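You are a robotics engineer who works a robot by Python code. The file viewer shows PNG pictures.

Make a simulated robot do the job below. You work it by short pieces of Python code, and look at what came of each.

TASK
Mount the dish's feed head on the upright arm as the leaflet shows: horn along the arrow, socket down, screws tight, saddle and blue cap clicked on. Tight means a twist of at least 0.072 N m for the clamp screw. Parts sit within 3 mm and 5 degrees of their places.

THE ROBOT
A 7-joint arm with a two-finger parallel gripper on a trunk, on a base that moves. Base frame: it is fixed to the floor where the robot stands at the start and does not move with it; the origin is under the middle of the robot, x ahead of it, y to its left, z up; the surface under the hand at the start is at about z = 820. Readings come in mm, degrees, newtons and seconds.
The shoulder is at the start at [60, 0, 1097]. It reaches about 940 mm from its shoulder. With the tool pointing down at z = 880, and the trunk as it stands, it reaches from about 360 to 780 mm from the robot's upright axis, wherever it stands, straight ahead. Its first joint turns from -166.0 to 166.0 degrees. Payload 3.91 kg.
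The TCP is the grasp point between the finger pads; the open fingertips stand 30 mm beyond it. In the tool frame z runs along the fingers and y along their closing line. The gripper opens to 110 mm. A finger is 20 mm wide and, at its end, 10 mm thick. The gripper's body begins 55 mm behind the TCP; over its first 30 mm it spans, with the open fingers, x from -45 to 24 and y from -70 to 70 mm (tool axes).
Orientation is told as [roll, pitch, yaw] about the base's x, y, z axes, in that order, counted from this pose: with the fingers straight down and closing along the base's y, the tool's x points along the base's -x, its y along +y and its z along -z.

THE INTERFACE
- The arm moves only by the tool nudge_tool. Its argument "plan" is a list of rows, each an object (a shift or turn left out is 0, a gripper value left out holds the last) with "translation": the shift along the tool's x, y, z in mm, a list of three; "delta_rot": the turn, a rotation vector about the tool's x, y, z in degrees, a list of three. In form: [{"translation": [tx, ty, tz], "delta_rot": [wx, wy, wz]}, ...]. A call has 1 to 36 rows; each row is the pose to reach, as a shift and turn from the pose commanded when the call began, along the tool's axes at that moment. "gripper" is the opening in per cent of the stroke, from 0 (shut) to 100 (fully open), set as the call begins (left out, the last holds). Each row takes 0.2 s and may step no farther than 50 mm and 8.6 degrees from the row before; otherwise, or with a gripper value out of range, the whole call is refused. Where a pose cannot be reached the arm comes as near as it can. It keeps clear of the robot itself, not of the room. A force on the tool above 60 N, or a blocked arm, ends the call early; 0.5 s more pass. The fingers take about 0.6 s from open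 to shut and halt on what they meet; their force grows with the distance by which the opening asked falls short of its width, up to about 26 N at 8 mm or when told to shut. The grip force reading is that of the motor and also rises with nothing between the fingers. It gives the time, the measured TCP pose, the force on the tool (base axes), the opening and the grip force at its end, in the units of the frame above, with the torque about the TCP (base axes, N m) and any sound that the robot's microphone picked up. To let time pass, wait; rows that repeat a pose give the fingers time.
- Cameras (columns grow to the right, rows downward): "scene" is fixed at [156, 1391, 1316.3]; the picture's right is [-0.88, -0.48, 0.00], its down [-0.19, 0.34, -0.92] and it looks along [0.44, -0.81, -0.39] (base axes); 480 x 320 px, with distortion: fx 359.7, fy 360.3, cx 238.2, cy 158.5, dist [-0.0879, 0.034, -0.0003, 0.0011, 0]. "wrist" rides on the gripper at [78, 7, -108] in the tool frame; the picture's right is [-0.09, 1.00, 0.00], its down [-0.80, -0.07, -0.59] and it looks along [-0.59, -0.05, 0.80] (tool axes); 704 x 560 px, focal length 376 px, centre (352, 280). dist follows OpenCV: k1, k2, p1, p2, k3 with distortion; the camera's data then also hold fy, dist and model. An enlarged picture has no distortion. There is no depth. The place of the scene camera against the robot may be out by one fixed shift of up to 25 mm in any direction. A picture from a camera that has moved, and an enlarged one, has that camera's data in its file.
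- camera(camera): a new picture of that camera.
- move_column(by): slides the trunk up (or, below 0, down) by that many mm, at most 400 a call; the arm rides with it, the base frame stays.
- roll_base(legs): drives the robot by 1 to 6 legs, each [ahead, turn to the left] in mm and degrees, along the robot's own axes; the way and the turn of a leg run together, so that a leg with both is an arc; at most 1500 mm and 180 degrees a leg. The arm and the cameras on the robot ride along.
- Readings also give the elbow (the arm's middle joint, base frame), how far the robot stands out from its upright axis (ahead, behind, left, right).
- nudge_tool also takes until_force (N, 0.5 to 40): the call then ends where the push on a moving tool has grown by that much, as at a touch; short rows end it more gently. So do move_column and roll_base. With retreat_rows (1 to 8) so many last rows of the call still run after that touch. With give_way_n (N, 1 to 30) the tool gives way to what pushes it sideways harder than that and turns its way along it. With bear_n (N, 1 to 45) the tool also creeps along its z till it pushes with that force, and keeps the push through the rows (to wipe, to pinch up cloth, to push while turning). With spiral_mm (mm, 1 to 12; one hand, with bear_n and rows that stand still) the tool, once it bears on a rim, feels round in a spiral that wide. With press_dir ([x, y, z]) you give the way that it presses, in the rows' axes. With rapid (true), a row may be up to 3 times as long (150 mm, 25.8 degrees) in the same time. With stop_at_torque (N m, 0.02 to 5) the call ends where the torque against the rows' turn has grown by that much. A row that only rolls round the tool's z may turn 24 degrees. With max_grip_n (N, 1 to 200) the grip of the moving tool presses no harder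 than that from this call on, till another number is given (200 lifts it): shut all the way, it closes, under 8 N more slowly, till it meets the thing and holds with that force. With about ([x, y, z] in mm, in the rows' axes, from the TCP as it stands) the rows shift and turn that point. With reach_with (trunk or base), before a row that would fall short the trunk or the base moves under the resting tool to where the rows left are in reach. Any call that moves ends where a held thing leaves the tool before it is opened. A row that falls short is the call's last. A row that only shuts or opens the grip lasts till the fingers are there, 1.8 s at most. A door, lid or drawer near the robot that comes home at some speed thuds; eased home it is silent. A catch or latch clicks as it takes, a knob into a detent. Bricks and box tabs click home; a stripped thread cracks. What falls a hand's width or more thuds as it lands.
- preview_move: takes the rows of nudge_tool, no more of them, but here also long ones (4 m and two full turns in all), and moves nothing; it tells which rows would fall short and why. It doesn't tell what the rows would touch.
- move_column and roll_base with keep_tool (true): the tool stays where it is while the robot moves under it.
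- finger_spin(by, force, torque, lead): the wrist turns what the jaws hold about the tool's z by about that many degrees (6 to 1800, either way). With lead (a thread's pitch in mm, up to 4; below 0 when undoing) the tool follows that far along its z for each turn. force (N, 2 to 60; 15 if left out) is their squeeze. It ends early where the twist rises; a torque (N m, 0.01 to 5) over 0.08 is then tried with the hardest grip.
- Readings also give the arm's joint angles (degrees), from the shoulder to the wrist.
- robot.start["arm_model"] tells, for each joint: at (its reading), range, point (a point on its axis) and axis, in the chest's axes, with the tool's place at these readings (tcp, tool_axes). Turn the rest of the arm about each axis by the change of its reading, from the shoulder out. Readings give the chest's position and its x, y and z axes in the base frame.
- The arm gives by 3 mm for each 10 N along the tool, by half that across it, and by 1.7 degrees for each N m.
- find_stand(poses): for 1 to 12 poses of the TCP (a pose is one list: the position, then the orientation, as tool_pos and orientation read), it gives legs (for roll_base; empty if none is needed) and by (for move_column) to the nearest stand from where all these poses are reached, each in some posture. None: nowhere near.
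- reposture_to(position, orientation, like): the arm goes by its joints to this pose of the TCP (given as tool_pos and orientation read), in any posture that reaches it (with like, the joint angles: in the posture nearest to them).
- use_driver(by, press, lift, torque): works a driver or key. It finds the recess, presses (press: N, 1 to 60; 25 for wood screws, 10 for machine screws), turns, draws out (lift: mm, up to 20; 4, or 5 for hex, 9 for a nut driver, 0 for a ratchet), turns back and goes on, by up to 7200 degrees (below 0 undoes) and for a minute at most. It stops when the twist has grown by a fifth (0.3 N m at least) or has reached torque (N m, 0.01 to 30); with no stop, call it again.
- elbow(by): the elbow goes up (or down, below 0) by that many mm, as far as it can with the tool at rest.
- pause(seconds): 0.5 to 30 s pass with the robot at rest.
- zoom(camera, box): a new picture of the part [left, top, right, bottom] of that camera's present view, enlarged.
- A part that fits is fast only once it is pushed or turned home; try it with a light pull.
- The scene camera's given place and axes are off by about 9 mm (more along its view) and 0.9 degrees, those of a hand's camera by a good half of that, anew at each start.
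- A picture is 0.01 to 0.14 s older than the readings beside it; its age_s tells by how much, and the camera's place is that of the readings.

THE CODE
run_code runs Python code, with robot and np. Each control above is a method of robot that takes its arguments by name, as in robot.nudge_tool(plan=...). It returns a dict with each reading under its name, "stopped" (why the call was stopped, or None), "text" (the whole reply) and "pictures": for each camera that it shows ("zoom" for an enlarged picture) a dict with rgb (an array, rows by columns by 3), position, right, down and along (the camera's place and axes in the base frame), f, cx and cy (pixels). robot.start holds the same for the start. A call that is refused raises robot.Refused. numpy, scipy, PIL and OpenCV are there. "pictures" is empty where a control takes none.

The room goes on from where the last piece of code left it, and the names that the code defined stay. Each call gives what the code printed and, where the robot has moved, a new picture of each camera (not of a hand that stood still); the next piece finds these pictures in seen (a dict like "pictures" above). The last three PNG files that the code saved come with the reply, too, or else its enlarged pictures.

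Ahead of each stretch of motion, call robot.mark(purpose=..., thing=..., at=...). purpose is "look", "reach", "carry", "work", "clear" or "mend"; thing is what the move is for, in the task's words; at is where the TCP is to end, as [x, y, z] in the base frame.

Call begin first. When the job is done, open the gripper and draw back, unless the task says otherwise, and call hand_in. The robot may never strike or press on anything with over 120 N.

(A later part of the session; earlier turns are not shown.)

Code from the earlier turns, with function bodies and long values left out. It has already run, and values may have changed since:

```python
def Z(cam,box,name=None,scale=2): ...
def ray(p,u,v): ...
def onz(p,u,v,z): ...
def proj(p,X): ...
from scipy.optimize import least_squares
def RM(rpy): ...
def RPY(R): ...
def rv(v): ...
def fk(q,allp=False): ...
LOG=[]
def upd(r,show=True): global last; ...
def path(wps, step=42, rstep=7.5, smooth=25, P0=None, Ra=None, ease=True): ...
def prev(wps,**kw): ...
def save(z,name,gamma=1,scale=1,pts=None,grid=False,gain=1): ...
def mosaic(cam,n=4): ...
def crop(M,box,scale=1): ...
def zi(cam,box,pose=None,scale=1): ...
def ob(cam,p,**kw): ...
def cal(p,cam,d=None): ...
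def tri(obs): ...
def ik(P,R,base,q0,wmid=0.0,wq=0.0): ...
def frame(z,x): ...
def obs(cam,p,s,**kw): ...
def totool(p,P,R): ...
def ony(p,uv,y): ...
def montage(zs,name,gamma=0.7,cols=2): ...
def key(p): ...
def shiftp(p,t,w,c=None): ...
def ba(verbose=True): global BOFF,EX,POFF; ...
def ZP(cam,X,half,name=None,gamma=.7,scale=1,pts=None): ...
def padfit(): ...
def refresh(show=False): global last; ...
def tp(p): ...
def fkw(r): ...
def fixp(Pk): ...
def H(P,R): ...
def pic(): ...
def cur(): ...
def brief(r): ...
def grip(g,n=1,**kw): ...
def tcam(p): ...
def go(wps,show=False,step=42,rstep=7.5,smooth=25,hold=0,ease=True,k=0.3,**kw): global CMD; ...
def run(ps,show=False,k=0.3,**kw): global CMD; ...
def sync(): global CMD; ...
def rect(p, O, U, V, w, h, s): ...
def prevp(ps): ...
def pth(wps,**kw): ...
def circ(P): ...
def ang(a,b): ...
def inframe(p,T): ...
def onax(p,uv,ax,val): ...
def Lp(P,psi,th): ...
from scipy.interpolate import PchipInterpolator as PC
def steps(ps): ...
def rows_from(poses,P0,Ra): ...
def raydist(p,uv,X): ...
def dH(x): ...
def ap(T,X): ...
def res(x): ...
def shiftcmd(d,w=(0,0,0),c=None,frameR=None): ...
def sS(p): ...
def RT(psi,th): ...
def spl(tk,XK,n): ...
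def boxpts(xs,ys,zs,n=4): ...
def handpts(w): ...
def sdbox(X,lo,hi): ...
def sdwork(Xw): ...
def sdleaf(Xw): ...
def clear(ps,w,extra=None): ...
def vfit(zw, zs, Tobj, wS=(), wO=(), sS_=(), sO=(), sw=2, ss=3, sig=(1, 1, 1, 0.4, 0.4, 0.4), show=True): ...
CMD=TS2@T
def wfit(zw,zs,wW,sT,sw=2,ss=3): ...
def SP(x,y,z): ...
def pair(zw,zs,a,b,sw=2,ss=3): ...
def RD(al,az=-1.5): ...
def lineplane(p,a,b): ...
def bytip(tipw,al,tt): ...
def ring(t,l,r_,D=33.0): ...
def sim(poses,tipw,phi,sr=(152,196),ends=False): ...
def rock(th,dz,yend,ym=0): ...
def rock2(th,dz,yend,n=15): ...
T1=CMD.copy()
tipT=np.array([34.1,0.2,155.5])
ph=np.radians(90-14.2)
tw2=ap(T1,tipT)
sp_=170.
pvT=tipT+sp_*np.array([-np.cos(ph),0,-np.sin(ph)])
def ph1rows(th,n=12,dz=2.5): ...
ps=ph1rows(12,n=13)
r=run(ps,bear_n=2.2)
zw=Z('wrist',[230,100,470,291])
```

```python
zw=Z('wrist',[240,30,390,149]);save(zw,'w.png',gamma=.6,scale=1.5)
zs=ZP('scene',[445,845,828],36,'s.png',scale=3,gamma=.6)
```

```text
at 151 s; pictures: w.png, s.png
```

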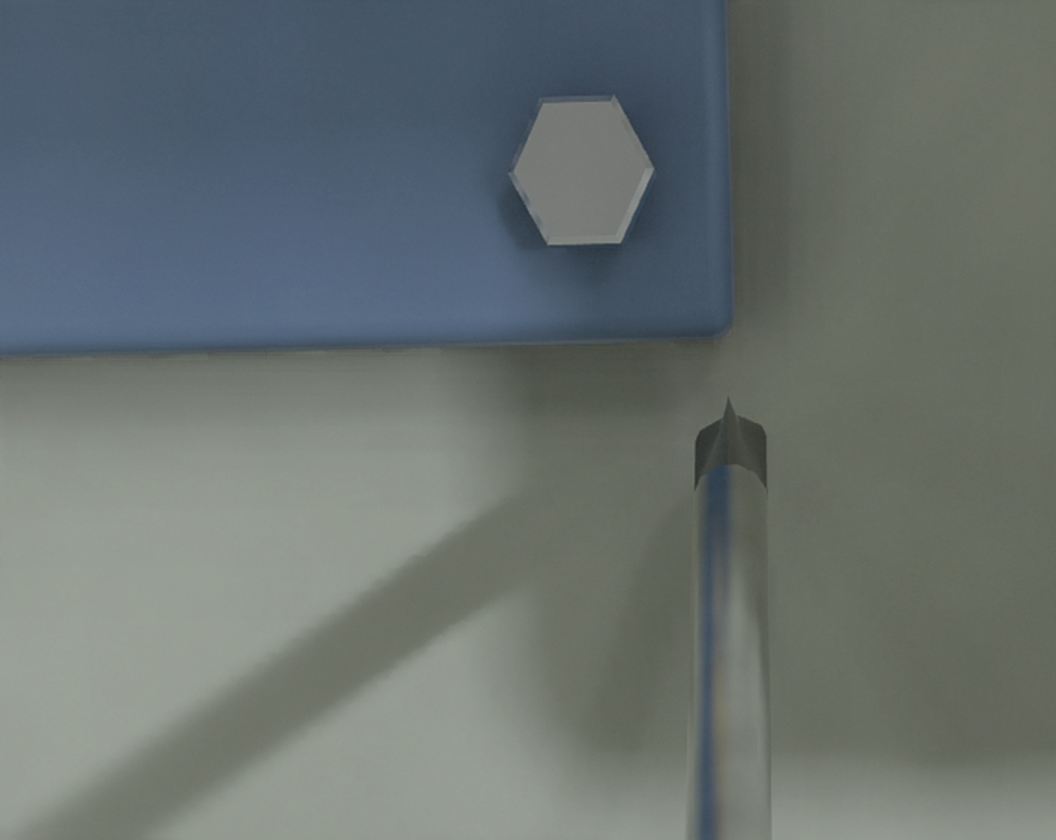

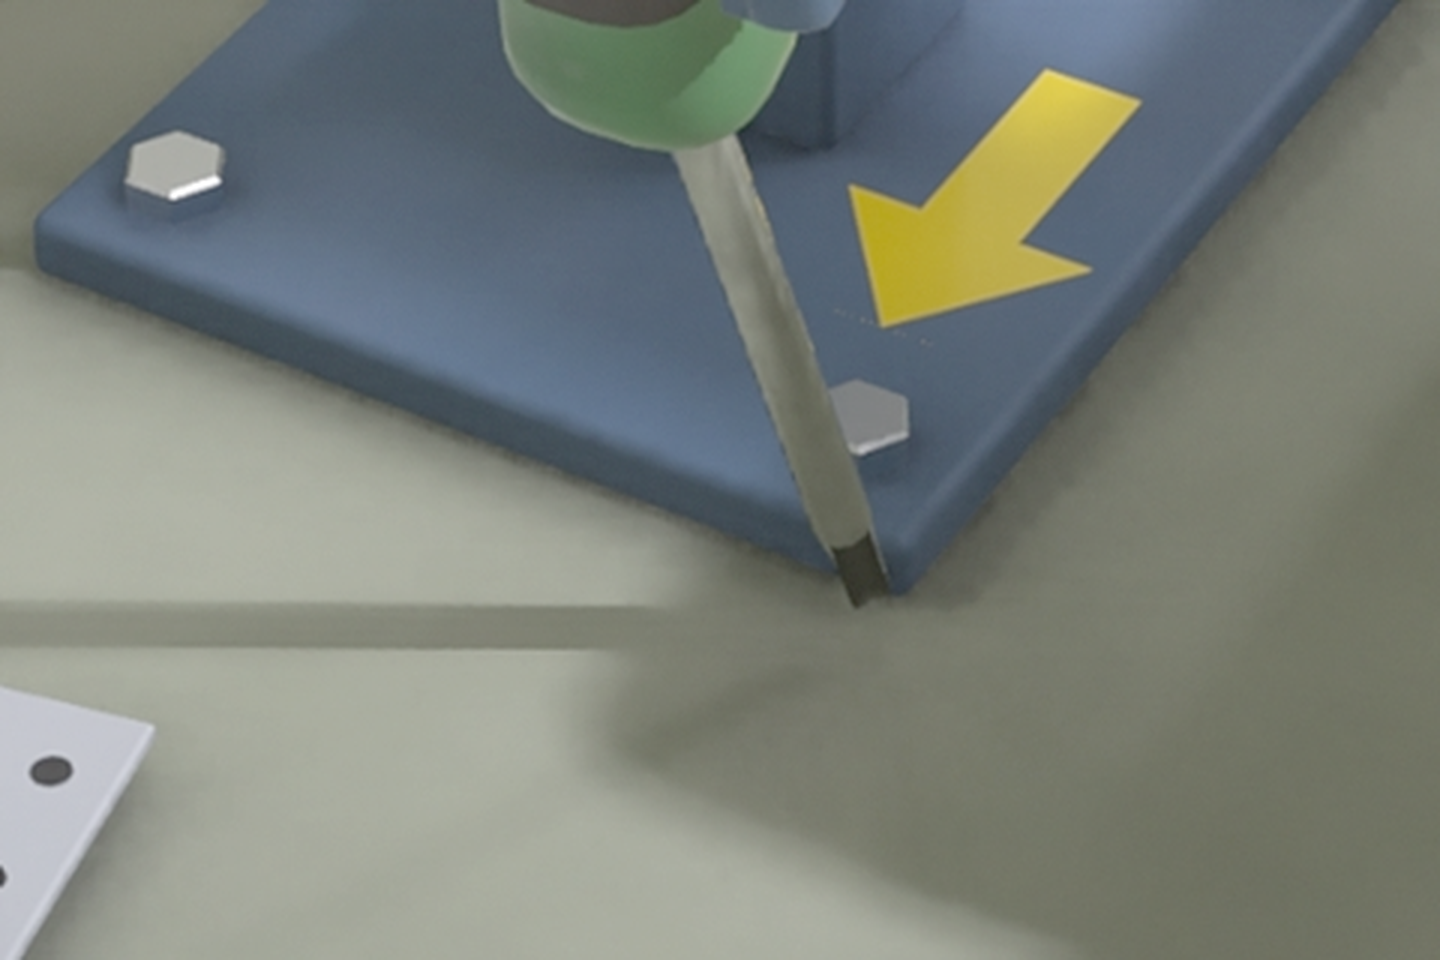

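```python
P,R=tp(zw);cw=tcam(zw);cs=totool(cal(zs,'s'),P,R)
X=tri([(cw,np.array([730,425])/1.5),(cs,np.array([873,597])/3)]);print('tip tool',X,raydist(cw,np.array([730,425])/1.5,X),'world',P+R@X)
cww=cal(zw,'w');css=cal(zs,'s')
for uv in [(715,339),(500,343),(200,350),(0,354)]: print(onax(cww,np.array(uv)/1.5,2,827))
for uv in [(900,596),(640,508),(300,375),(40,270)]: print(onax(css,np.array(uv)/3,2,820))
print(tri([(cww,np.array([720,325])/1.5),(css,np.array([905,542])/3)]))
print(onax(cs,np.array([704,143])/3,1,X[1]))
```

```text
tip tool [ 30.57   0.2  157.08] [-0.24  0.11 -0.04] world [423.68 853.12 826.37]
[424.57 846.62 827.  ]
[442.94 845.38 827.  ]
[468.73 843.75 827.  ]
[486.02 842.6  827.  ]
[424.32 844.63 820.  ]
[454.54 844.44 820.  ]
[497.34 841.55 820.  ]
[532.09 838.72 820.  ]
[423.72 845.52 827.75]
[11.37  0.2  71.96]
at 151 s; pictures: none, as the robot has not moved
```

```python
sync();T1=CMD.copy()
tipT=X.copy();rel=np.radians(12.7);sp_=172.
pvT=tipT+sp_*np.array([-np.sin(rel),0,-np.cos(rel)]);print(pvT)
t0=ap(T1,tipT);t1=np.array([439,848.3,822.0])
ps=[]
R0=RD(78,-.35)
for w_ in ([.3,.05,.2],[.75,.3,.6],[1,.75,.95]):
    ps.append((t0+(t1-t0)*np.array(w_)-R0@tipT,R0))
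n=9
for i in range(1,n+1):
    t=i/n;t=t*t*(3-2*t)*.6+.4*t
    a=np.radians(24.7-3.7*t);R=RD(78-21*t,-.35)
    pv=t1+(sp_-1.5*t)*np.array([0,np.sin(a),np.cos(a)])
    ps.append((pv-R@pvT,R))
print(steps(ps));clear(ps,33);print(sim(ps[2:],t1,np.radians(90-24.7)))
robot.mark(purpose='mend',thing='screwdriver: straighten it in the grip with its tip at the base plate edge',at=[float(v) for v in ps[-1][0]])
r=run(ps)
zw=Z('wrist',[230,130,470,321]);save(zw,'w.png',gamma=.7,scale=1.5)
zs=ZP('scene',[439,890,905],70,'s.png',scale=3)
```

```text
[ -7.24   0.2  -10.71]
(np.float64(7.213775219695278), np.float64(3.024691358024673))
clearance work/leaflet/table [ 33.15 178.37 118.08] [11  2  2]
(np.float64(1.2001210144368566), [array([-42.69, 156.06]), array([-11.71,   7.25]), array([ -3.96, -29.95]), array([ -0.7 , -45.61])])
t 153.3 pos [439.53 897.08 977.1 ] ori [-21.07   0.39   0.  ] F [-0.1, 1.0, 2.7] T [0.04, 0.08, 0.01] w 32.1 g 2.9 stop None {}
  q [-85.4, 44.0, -39.9, 118.1, 5.9, 51.4, -48.2] elbow [223.3, 943.4, 1418.1] chest z 1165.2
at 153 s; pictures: scene, wrist, w.png, s.png
```

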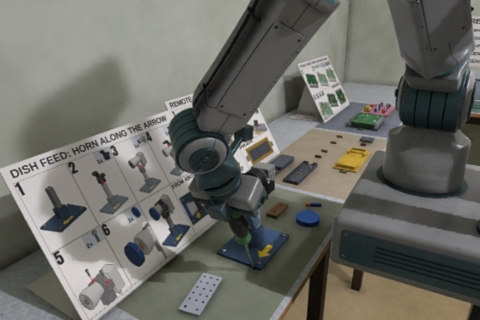

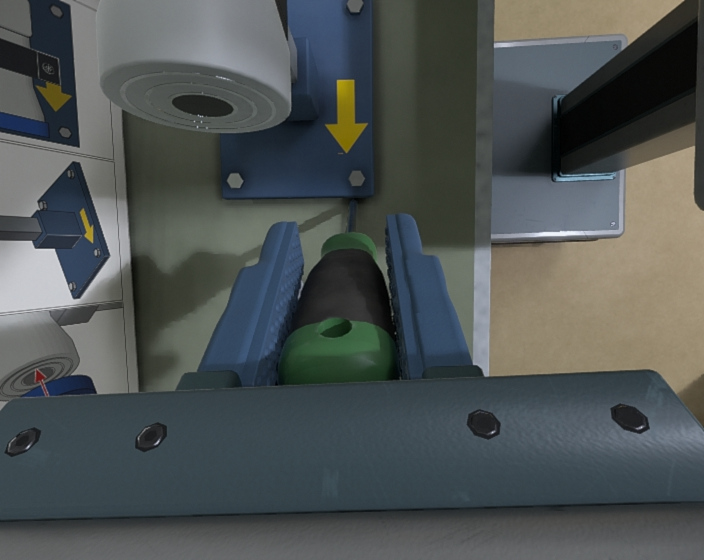

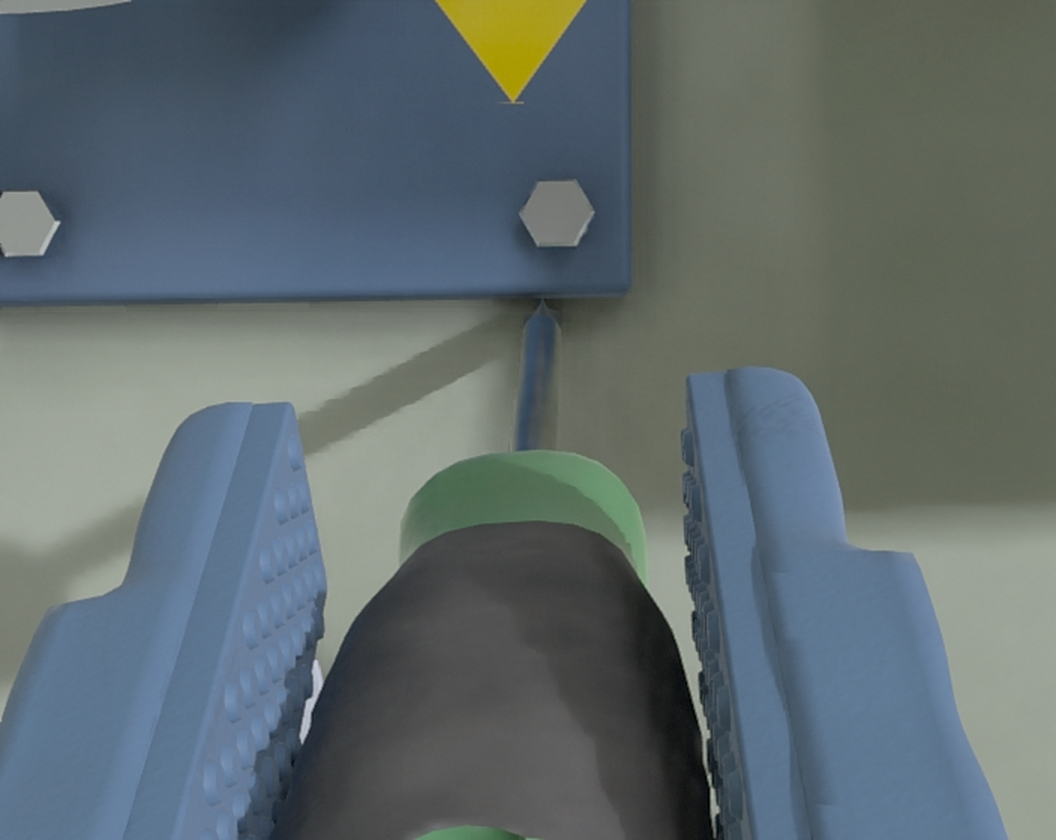

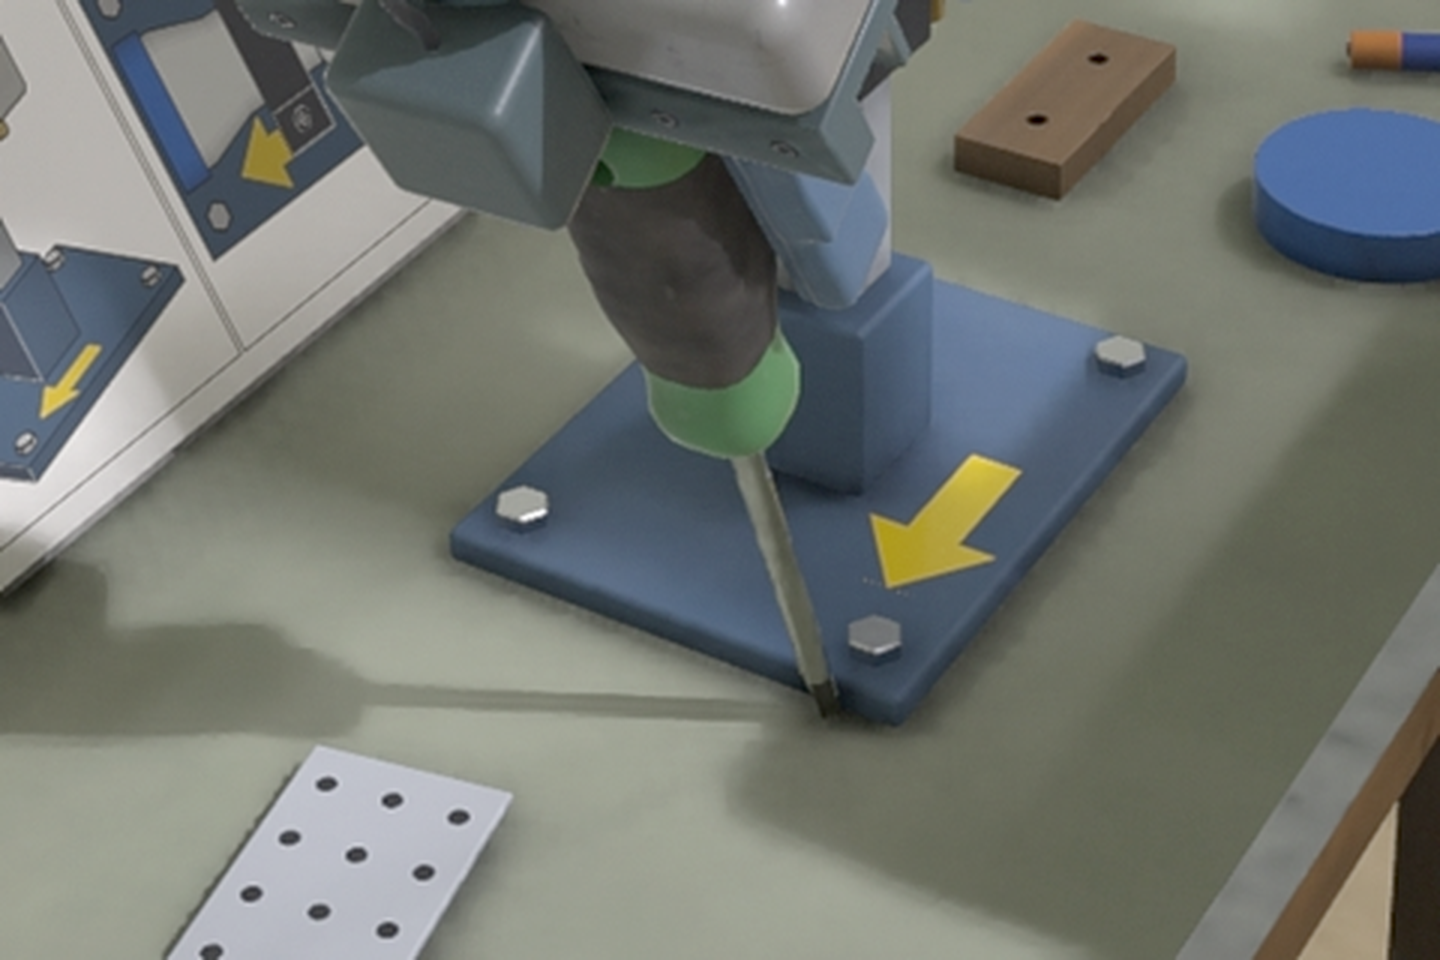

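```python
P,R=tp(zw);cw=tcam(zw);cs=totool(cal(zs,'s'),P,R)
X=tri([(cw,np.array([542,318])/1.5),(cs,np.array([830,713])/3)]);print('tip tool',X,raydist(cw,np.array([542,318])/1.5,X),'world',P+R@X)
for uv in [(748,455),(724,385)]:
    Y=onax(cs,np.array(uv)/3,1,X[1]);print(Y,np.degrees(np.arctan2(X[0]-Y[0],X[2]-Y[2])))
cf=tcam(seen['wrist'])
def holeuv(tip,rel,sh,rr=16.):
    d=np.array([-np.sin(rel),0,-np.cos(rel)]);n_=np.array([np.cos(rel),0,-np.sin(rel)])
    return proj(cf,np.array(tip)+sh*d+rr*n_)
for sh in (182,184,186,188):
    print(sh,holeuv([2.5,0.1,175],np.radians(3),sh),holeuv([34.1,.2,155.5],np.radians(14.2),sh),holeuv([30.6,.2,157.1],np.radians(12.7),sh))
for rl in (-9,-10,-11,-12,-13): print(rl,[holeuv(X,np.radians(rl),sh) for sh in (184,186)])
```

```text
tip tool [-44.09   0.36 158.38] [-0.35  0.21 -0.15] world [438.18 847.6  820.33]
[-25.89   0.36  72.38] -11.950900414991748
[-21.87   0.36  50.36] -11.62289711903068
182 [337.56 280.93] [337.05 332.51] [336.7  326.74]
184 [337.34 285.37] [336.97 339.18] [336.59 333.22]
186 [337.11 289.94] [336.87 346.01] [336.47 339.88]
188 [336.88 294.65] [336.78 353.03] [336.35 346.72]
-9 [array([339.81, 333.69]), array([339.47, 338.03])]
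-10 [array([338.79, 323.53]), array([338.42, 327.63])]
-11 [array([337.76, 313.03]), array([337.35, 316.88])]
-12 [array([336.72, 302.2 ]), array([336.27, 305.79])]
-13 [array([335.67, 291.05]), array([335.19, 294.35])]
at 153 s; pictures: none, as the robot has not moved
```

```python
sync();T1=CMD.copy();tipW=P+R@X
rel=np.radians(-11.3);dW=T1[:3,:3]@np.array([np.sin(rel),0,np.cos(rel)]);print(dW)
ps=[(T1[:3,3]+dW*s_,T1[:3,:3]) for s_ in (4,8,10.5,12.5,14,15.5,17,18.5,20)]
robot.mark(purpose='mend',thing='screwdriver: seat its handle against the palm',at=[float(v) for v in ps[4][0]])
r=run(ps,until_force=8)
print('went',(cur()[0]-T1[:3,3])@dW)
zw=Z('wrist',[230,190,470,381]);save(zw,'w.png',gamma=.7,scale=1.5)
zs=ZP('scene',[439,890,905],70,'s.png',scale=3)
```

```text
[-0.01 -0.37 -0.93]
t 154.3 pos [439.85 897.06 975.01] ori [-21.17   0.25  -0.02] F [-1.2, 0.1, -1.0] T [0.02, 0.0, 0.01] w 32.1 g 2.7 stop stopped in row 2: the force on the tool changed by as much as was asked; the commanded pose now lies on the row's line, as far along as the tool got {'stopped in row 2': "the force on the tool changed by as much as was asked; the commanded pose now lies on the row's line, as far along as the tool got"}
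  q [-85.4, 44.1, -39.7, 118.2, 5.8, 51.1, -48.0] elbow [219.8, 945.5, 1416.0] chest z 1165.0
went 1.9539997482686557
at 154 s; pictures: scene, wrist, w.png, s.png
```

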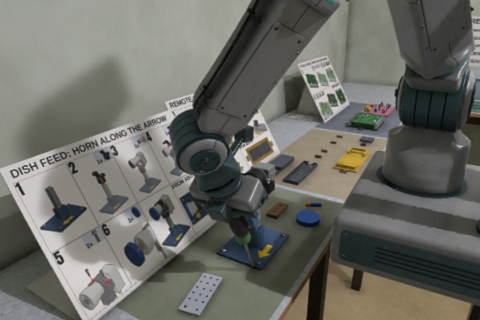

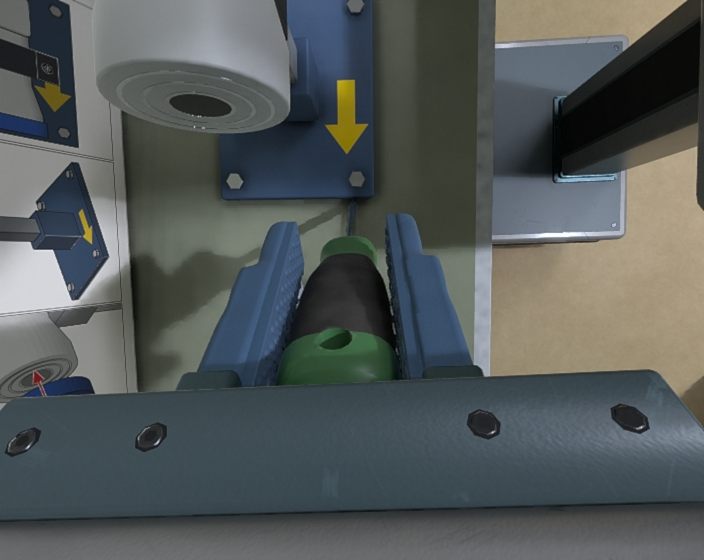

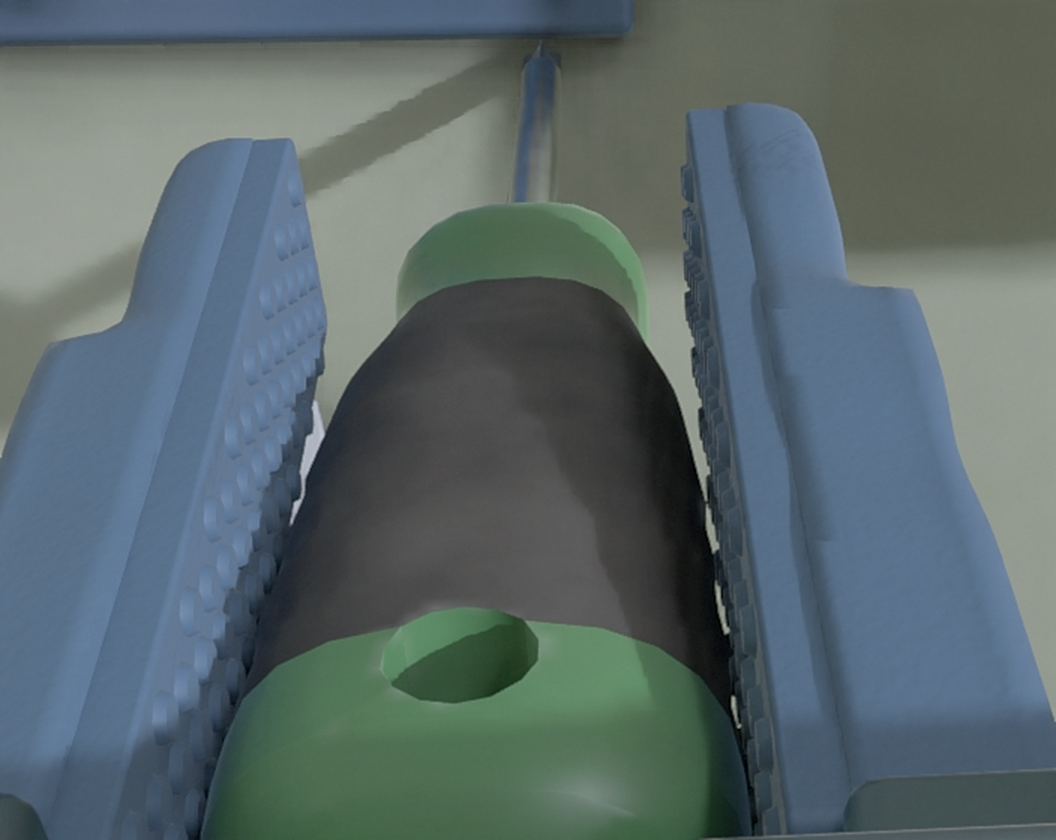

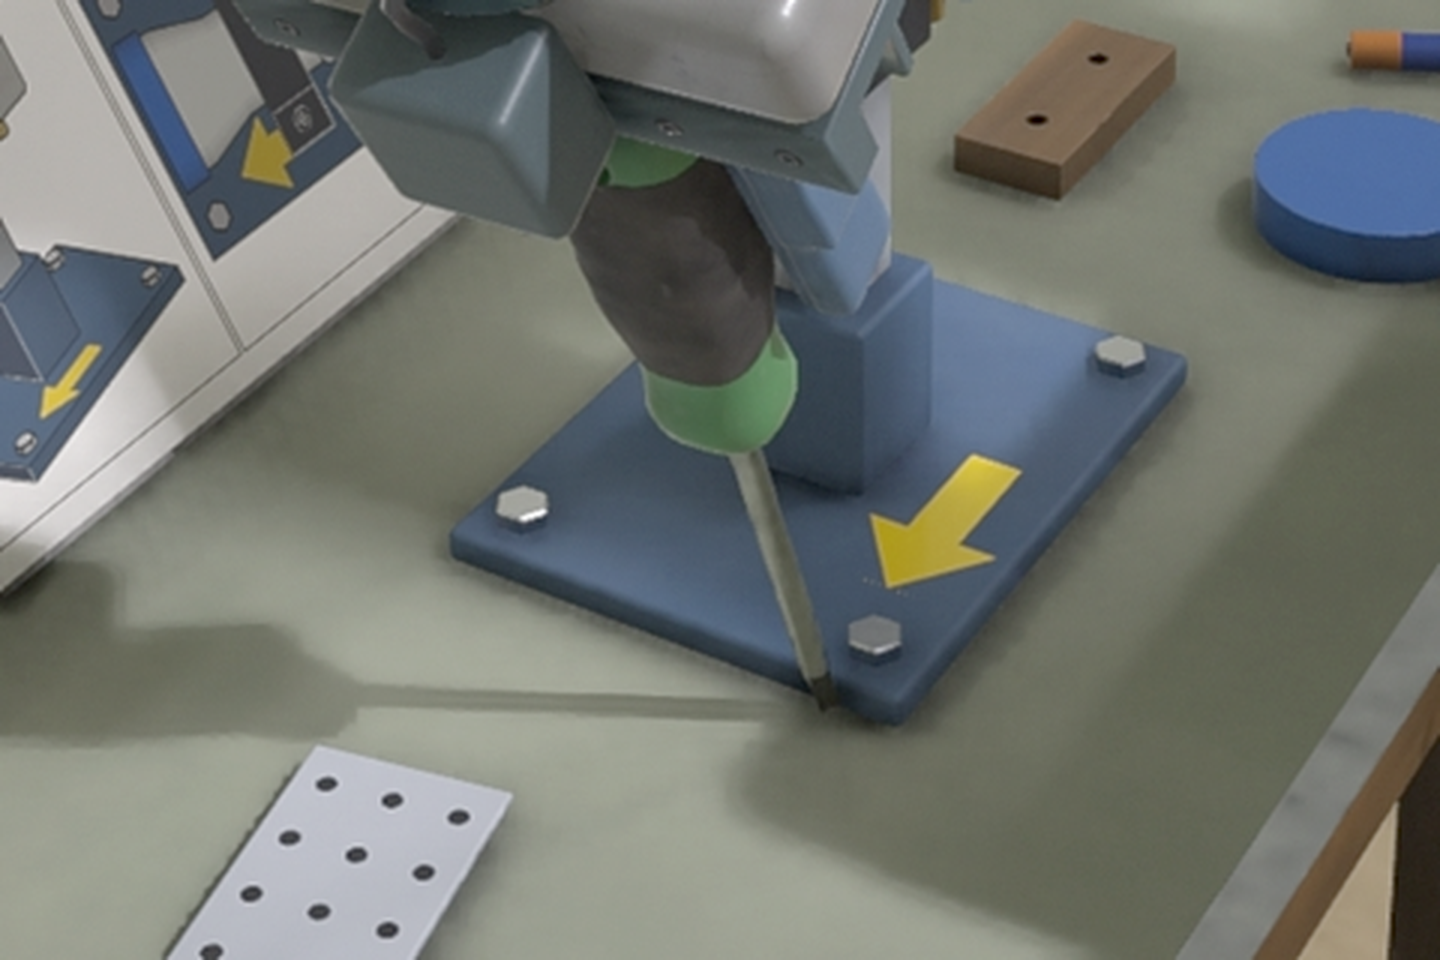

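```python
sync();T1=CMD.copy()
palm=ap(T1,[0,0,-55]);d=tipW-palm;alf=np.degrees(np.arctan2(-d[2],-d[1]));al0=np.degrees(np.arctan2(-T1[2,2],-T1[1,2]));print(al0,alf,np.linalg.norm(d))
dW=d/np.linalg.norm(d)
ps=[(T1[:3,3]+dW*s_,T1[:3,:3]) for s_ in (1,1.5,1.5,1.5)]
for t in (.08,.25,.45,.65,.85,1):
    R_=RD(al0+(alf-al0)*t,-.35);ps.append((palm+1.5*dW-R_@[0,0,-55],R_))
print(steps(ps));clear(ps,33)
robot.mark(purpose='mend',thing='screwdriver: bring it in line with the hand',at=[float(v) for v in ps[-1][0]])
r=run(ps,bear_n=14,press_dir=[float(v) for v in T1[:3,:3].T@dW])
zw=Z('wrist',[230,90,470,281]);save(zw,'w.png',gamma=.7,scale=1.5)
zs=ZP('scene',[439,895,915],75,'s.png',scale=3)
```

```text
56.82921828565406 68.38057761199357 215.9145419884753
(np.float64(2.217551554047575), np.float64(2.310271865267917))
clearance work/leaflet/table [ 32.14 176.94 116.95] [1 9 9]
t 156.8 pos [439.37 902.02 958.86] ori [-9.62  0.09  0.29] F [-0.3, 3.4, 8.6] T [-0.15, 0.1, 0.01] w 32.1 g 2.1 stop None {}
  q [-79.7, 39.8, -34.8, 122.8, 10.8, 39.7, -52.7] elbow [244.1, 920.5, 1435.5] chest z 1165.1
at 157 s; pictures: scene, wrist, w.png, s.png
```

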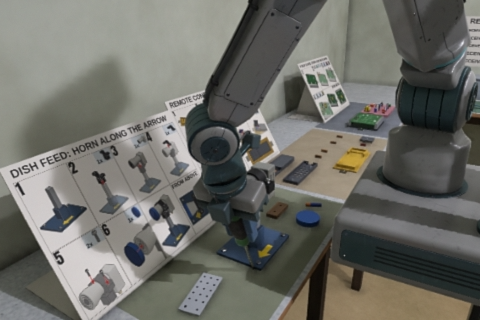

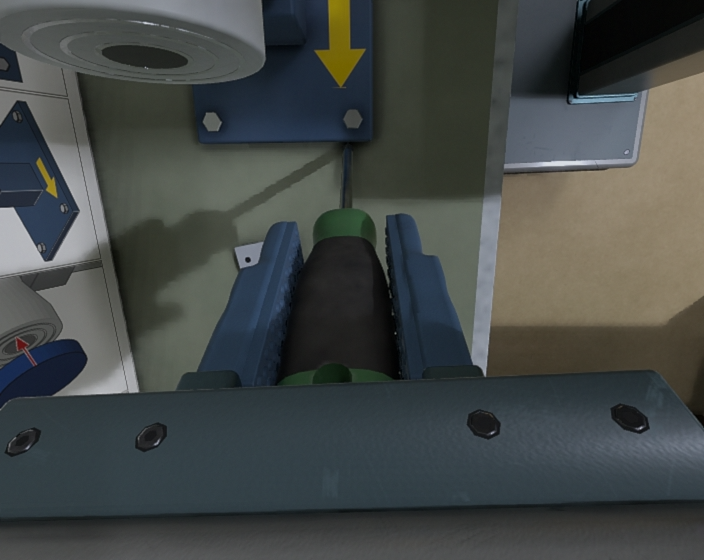

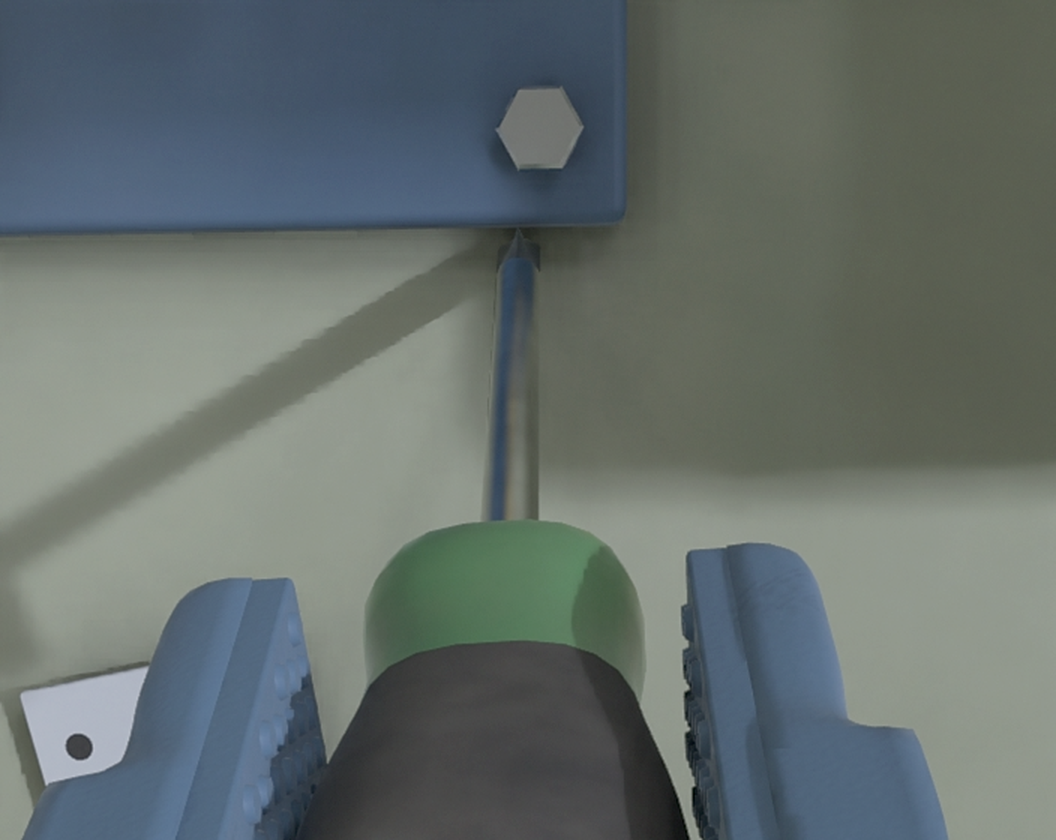

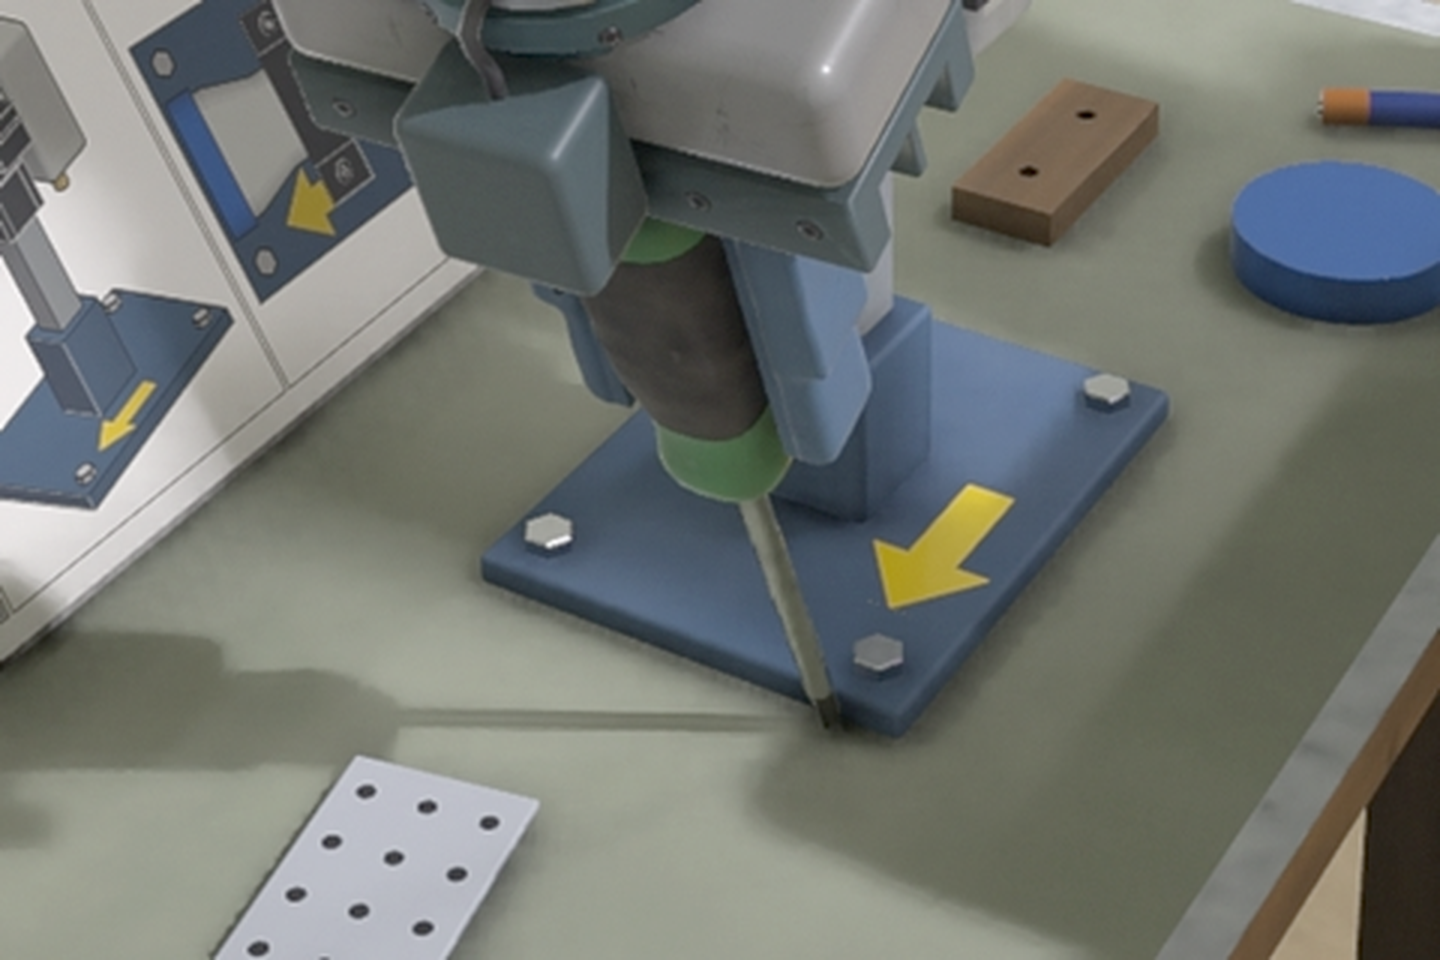

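```python
P,R=tp(zw);cw=tcam(zw);cs=totool(cal(zs,'s'),P,R)
X=tri([(cw,np.array([519,248])/1.5),(cs,np.array([832,727])/3)]);print('tip tool',X,raydist(cw,np.array([519,248])/1.5,X),'world',P+R@X)
for uv in [(755,498),(722,440)]:
    Y=onax(cs,np.array(uv)/3,1,X[1]);print(Y,np.degrees(np.arctan2(X[0]-Y[0],X[2]-Y[2])))
cf=tcam(seen['wrist'])
for rl in (2,1,0,-1,-2): print(rl,holeuv(X,np.radians(rl),191),holeuv(X,np.radians(rl),187.5))
# shaft centre line on wrist picture
for uv,zz in [((518,280),135),((510,518),55)]: print(onax(cw,np.array(uv)/1.5,2,zz))
```

```text
tip tool [ -0.8    0.31 149.21] [-0.32  0.16 -0.09] world [438.94 847.8  819.84]
[-1.84  0.31 62.59] 0.6860150269170413
[-6.05  0.31 37.39] 2.687397652215262
2 [332.89 376.99] [333.55 364.26]
1 [331.24 366.3 ] [332.   353.82]
0 [329.53 354.91] [330.39 342.74]
-1 [327.76 342.81] [328.74 331.  ]
-2 [325.93 329.97] [327.03 318.58]
[ -0.95   0.05 135.  ]
[ 1.82  0.71 55.  ]
at 157 s; pictures: none, as the robot has not moved
```

```python
st=[dict(tip=[2.5,.1,175],pr=3,top=298,neck=204,col=182),
    dict(tip=[34.1,.2,155.5],pr=14.2,top=350,neck=80+552/4.4,col=80+405/4.4,w=273/4.4),
    dict(tip=[-44.1,.3,158.4],pr=-11.7,top=319,neck=130+521/4.4,col=130+450/4.4,w=246/4.4),
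    dict(tip=list(X),pr=None,top=368,neck=90+640/4.4,col=90+519/4.4,w=280/4.4)]
def res(x):
    o=[]
    for s_,rl,dz in zip(st,x[:4],x[4:8]):
        rl=np.radians(rl);t=np.array(s_['tip']);t=t+dz*(t-cf['position'])/np.linalg.norm(t-cf['position'])
        o+=[(holeuv(t,rl,x[8],16.3)[1]-s_['top'])/2,(holeuv(t,rl,x[9],x[10])[1]-s_['neck'])/.5,(holeuv(t,rl,x[11],x[12])[1]-s_['col'])/.8,dz/.8]
        if s_['pr'] is not None:o.append((np.degrees(rl)-s_['pr'])/.8)
        if 'w' in s_:
            c=t+x[13]*np.array([-np.sin(rl),0,-np.cos(rl)]);o.append((2*x[14]*376/((c-cf['position'])@cf['along'])-s_['w'])/.3)
    o+=[(x[10]-12)/1,(x[12]-11.5)/1.,(x[14]-12.5)/1,(x[13]-107)/4]
    return o
s=least_squares(res,[3,14,-11,0,0,0,0,0,187,120,12,103,11,107,12.5]);print(s.x,s.cost);print(np.round(s.fun,1))
zs2=ZP('scene',P+R@[0,0,30],32,None);c2=totool(cal(zs2,'s'),P,R)
pts=[[sx*10,sy*16.3,30] for sx in(-1,1) for sy in(-1,1)]+[[0,0,z_] for z_ in (-30,0,42,60,100)]
save(c2,'s.png',gamma=.6,scale=3,pts=np.array(pts,float))
```

```text
[  3.44  14.25 -11.23   1.9    0.01   1.01  -0.11  -0.96 188.22 126.34  12.02 105.66  11.96 110.38  13.04] 3.6794810512196237
[ 0.2 -0.  -0.2  0.   0.5  0.5  0.  -0.1  1.3  0.1  0.8 -0.6  0.   0.4 -0.1  0.6  0.  -0.3 -0.   0.1 -1.2 -0.9  0.   0.5  0.5  0.8]
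at 157 s; pictures: s.png
```

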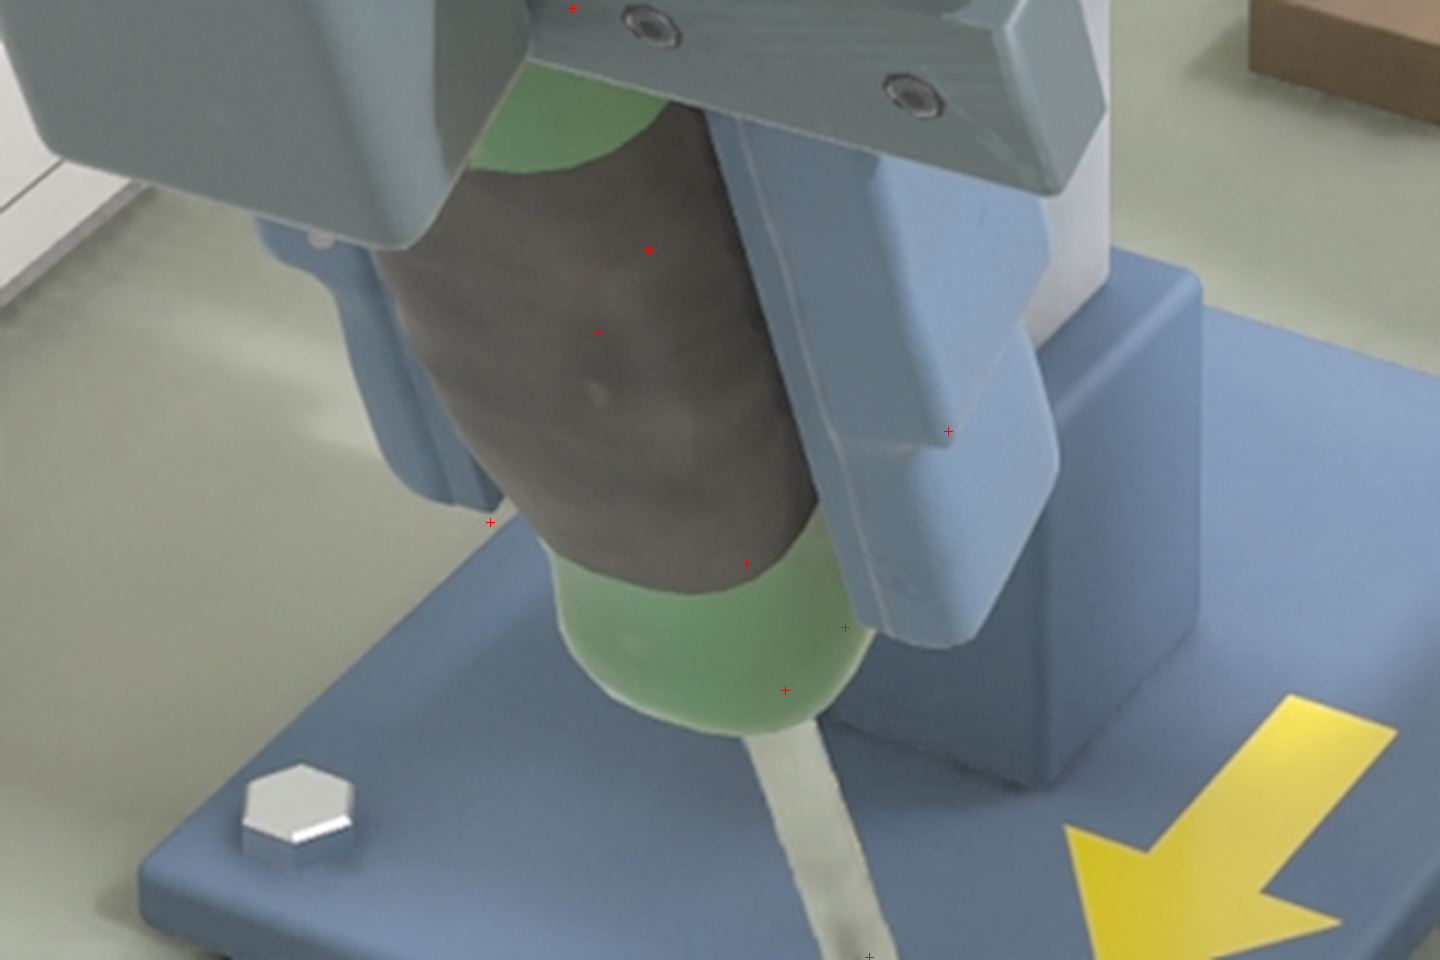

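```python
robot.mark(purpose='reach',thing='screwdriver: firm grip',at=[float(v) for v in cur()[0]])
grip(0,max_grip_n=200)
zw=Z('wrist',[230,90,470,281]);save(zw,'w.png',gamma=.7,scale=1.5)
sync();TT=np.array([-0.8,0.3,149.2])
K=np.array([[439,847.8,819.8,68.4],[438,858,850,70],[436,862,930,78],[440,852,1008,86],[468,815,1030,90],[500,779,1024,90],[507,771.4,1012,90],[507,771.4,1006,90]])
f=PC([0,2.5,5,7.5,9.5,11.5,13,14],K)
ps=[bytip(k[:3],k[3],TT) for k in f(np.linspace(0,14,17)[1:])]
drv=np.array([[0,0,z_] for z_ in np.linspace(50,149,34)])
print(steps(ps));a=clear(ps,33,drv);print(np.round(a[:,0]));prevp(ps);print(SP(33,0,16.7),SP(-33,0,16.7))
```

```text
t 157.3 pos [439.45 902.09 958.87] ori [-9.59  0.13  0.33] F [-0.4, 3.5, 10.8] T [-0.02, 0.05, -0.07] w 31.6 g 24.8 stop None {'mean force': [-0.23, 3.47, 9.74]}
(np.float64(34.58965159210297), np.float64(3.318000000000032))
clearance work/leaflet/table [ 13.22 164.39   6.08] [8 0 0]
[47. 48. 49. 43. 34. 28. 23. 19. 13. 19. 23. 22. 24. 22. 17. 14.]
16 every row is in reach
[506.85 771.41 995.37] [440.95 775.19 995.37]
at 157 s; pictures: scene, wrist, w.png
```

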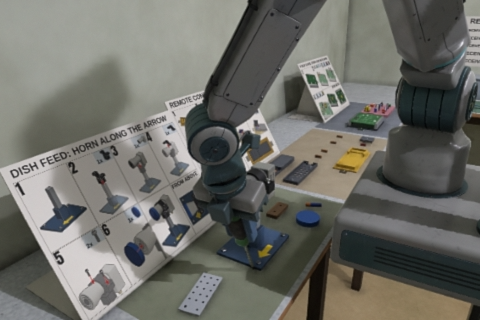

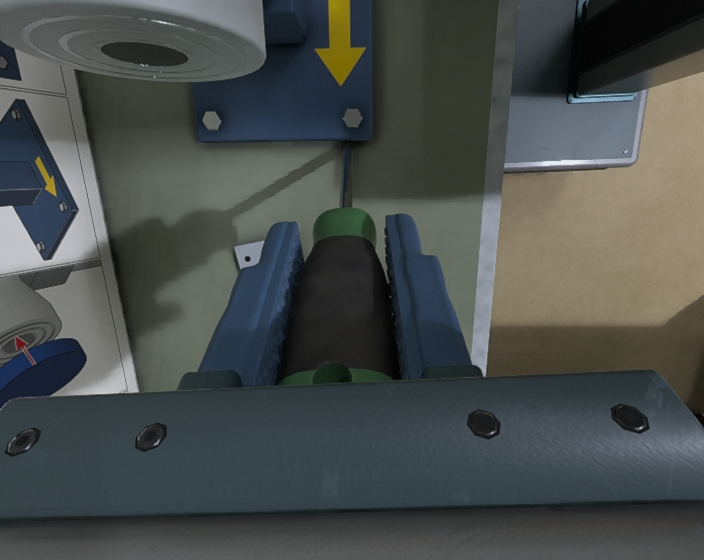

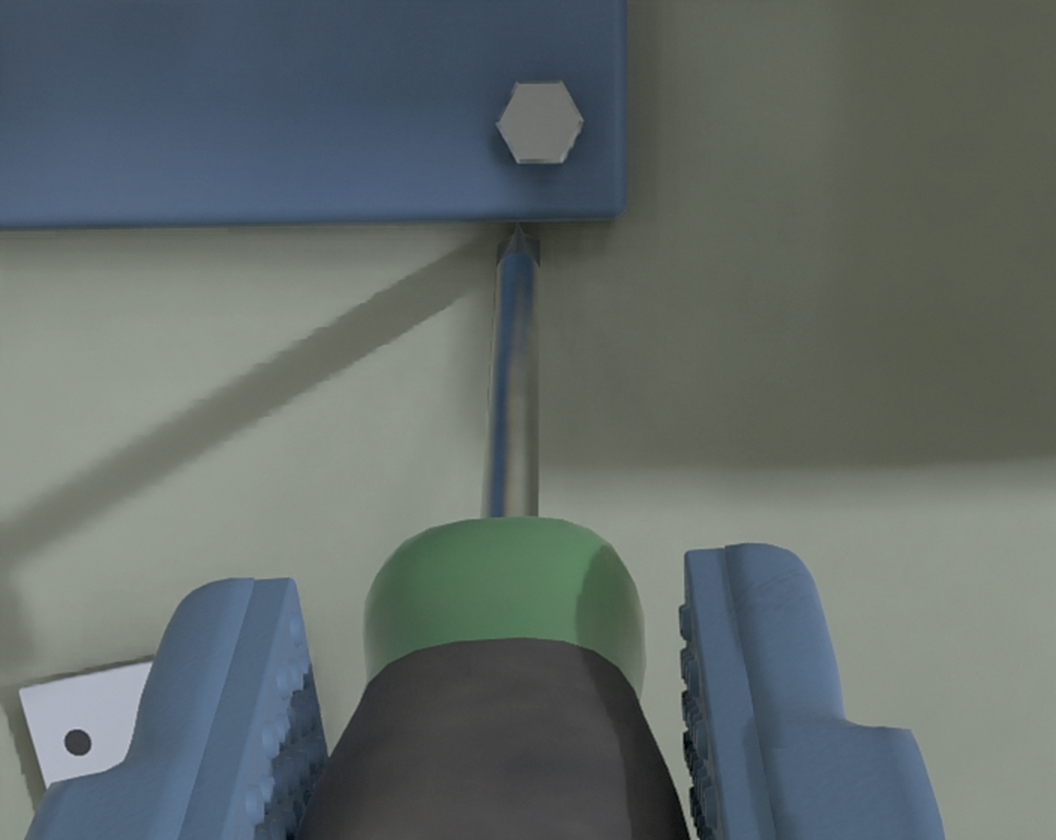

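```python
TT=np.array([0.2,0.3,149.2])
K=np.array([[439,847.8,819.8,68.4],[438,858,850,70],[436,864,932,78],[438,857,1014,86],[468,817,1034,90],[500,779,1025,90],[506.9,771.4,1012,90],[506.9,771.4,1004,90]])
f=PC([0,2.5,5,7.5,9.5,11.5,13,14.5],K)
ps=[bytip(k[:3],k[3],TT) for k in f(np.linspace(0,14.5,18)[1:])]
print(steps(ps));a=clear(ps,33,drv)
robot.mark(purpose='carry',thing='screwdriver to the far clamp screw',at=[float(v) for v in ps[-1][0]])
r=run(ps)
zw=ZP('wrist',SP(33,0,19),45,'w.png',scale=2)
zs=Z('scene',[220,150,300,203]);save(zs,'s.png',gamma=.6,scale=3)
```

```text
(np.float64(34.413714409325166), np.float64(3.1887840423366605))
clearance work/leaflet/table [ 13.15 164.4    5.31] [16  0  0]
t 161.1 pos [ 507.78  768.32 1150.98] ori [12.05 -0.16 -0.19] F [-0.2, -0.3, -0.9] T [-0.01, 0.03, 0.02] w 31.2 g 25.4 stop None {}
  q [-71.3, 5.1, -54.8, 124.9, 5.4, 52.2, -78.2] elbow [213.2, 707.6, 1540.6] chest z 1164.8
at 161 s; pictures: scene, wrist, w.png, s.png
```

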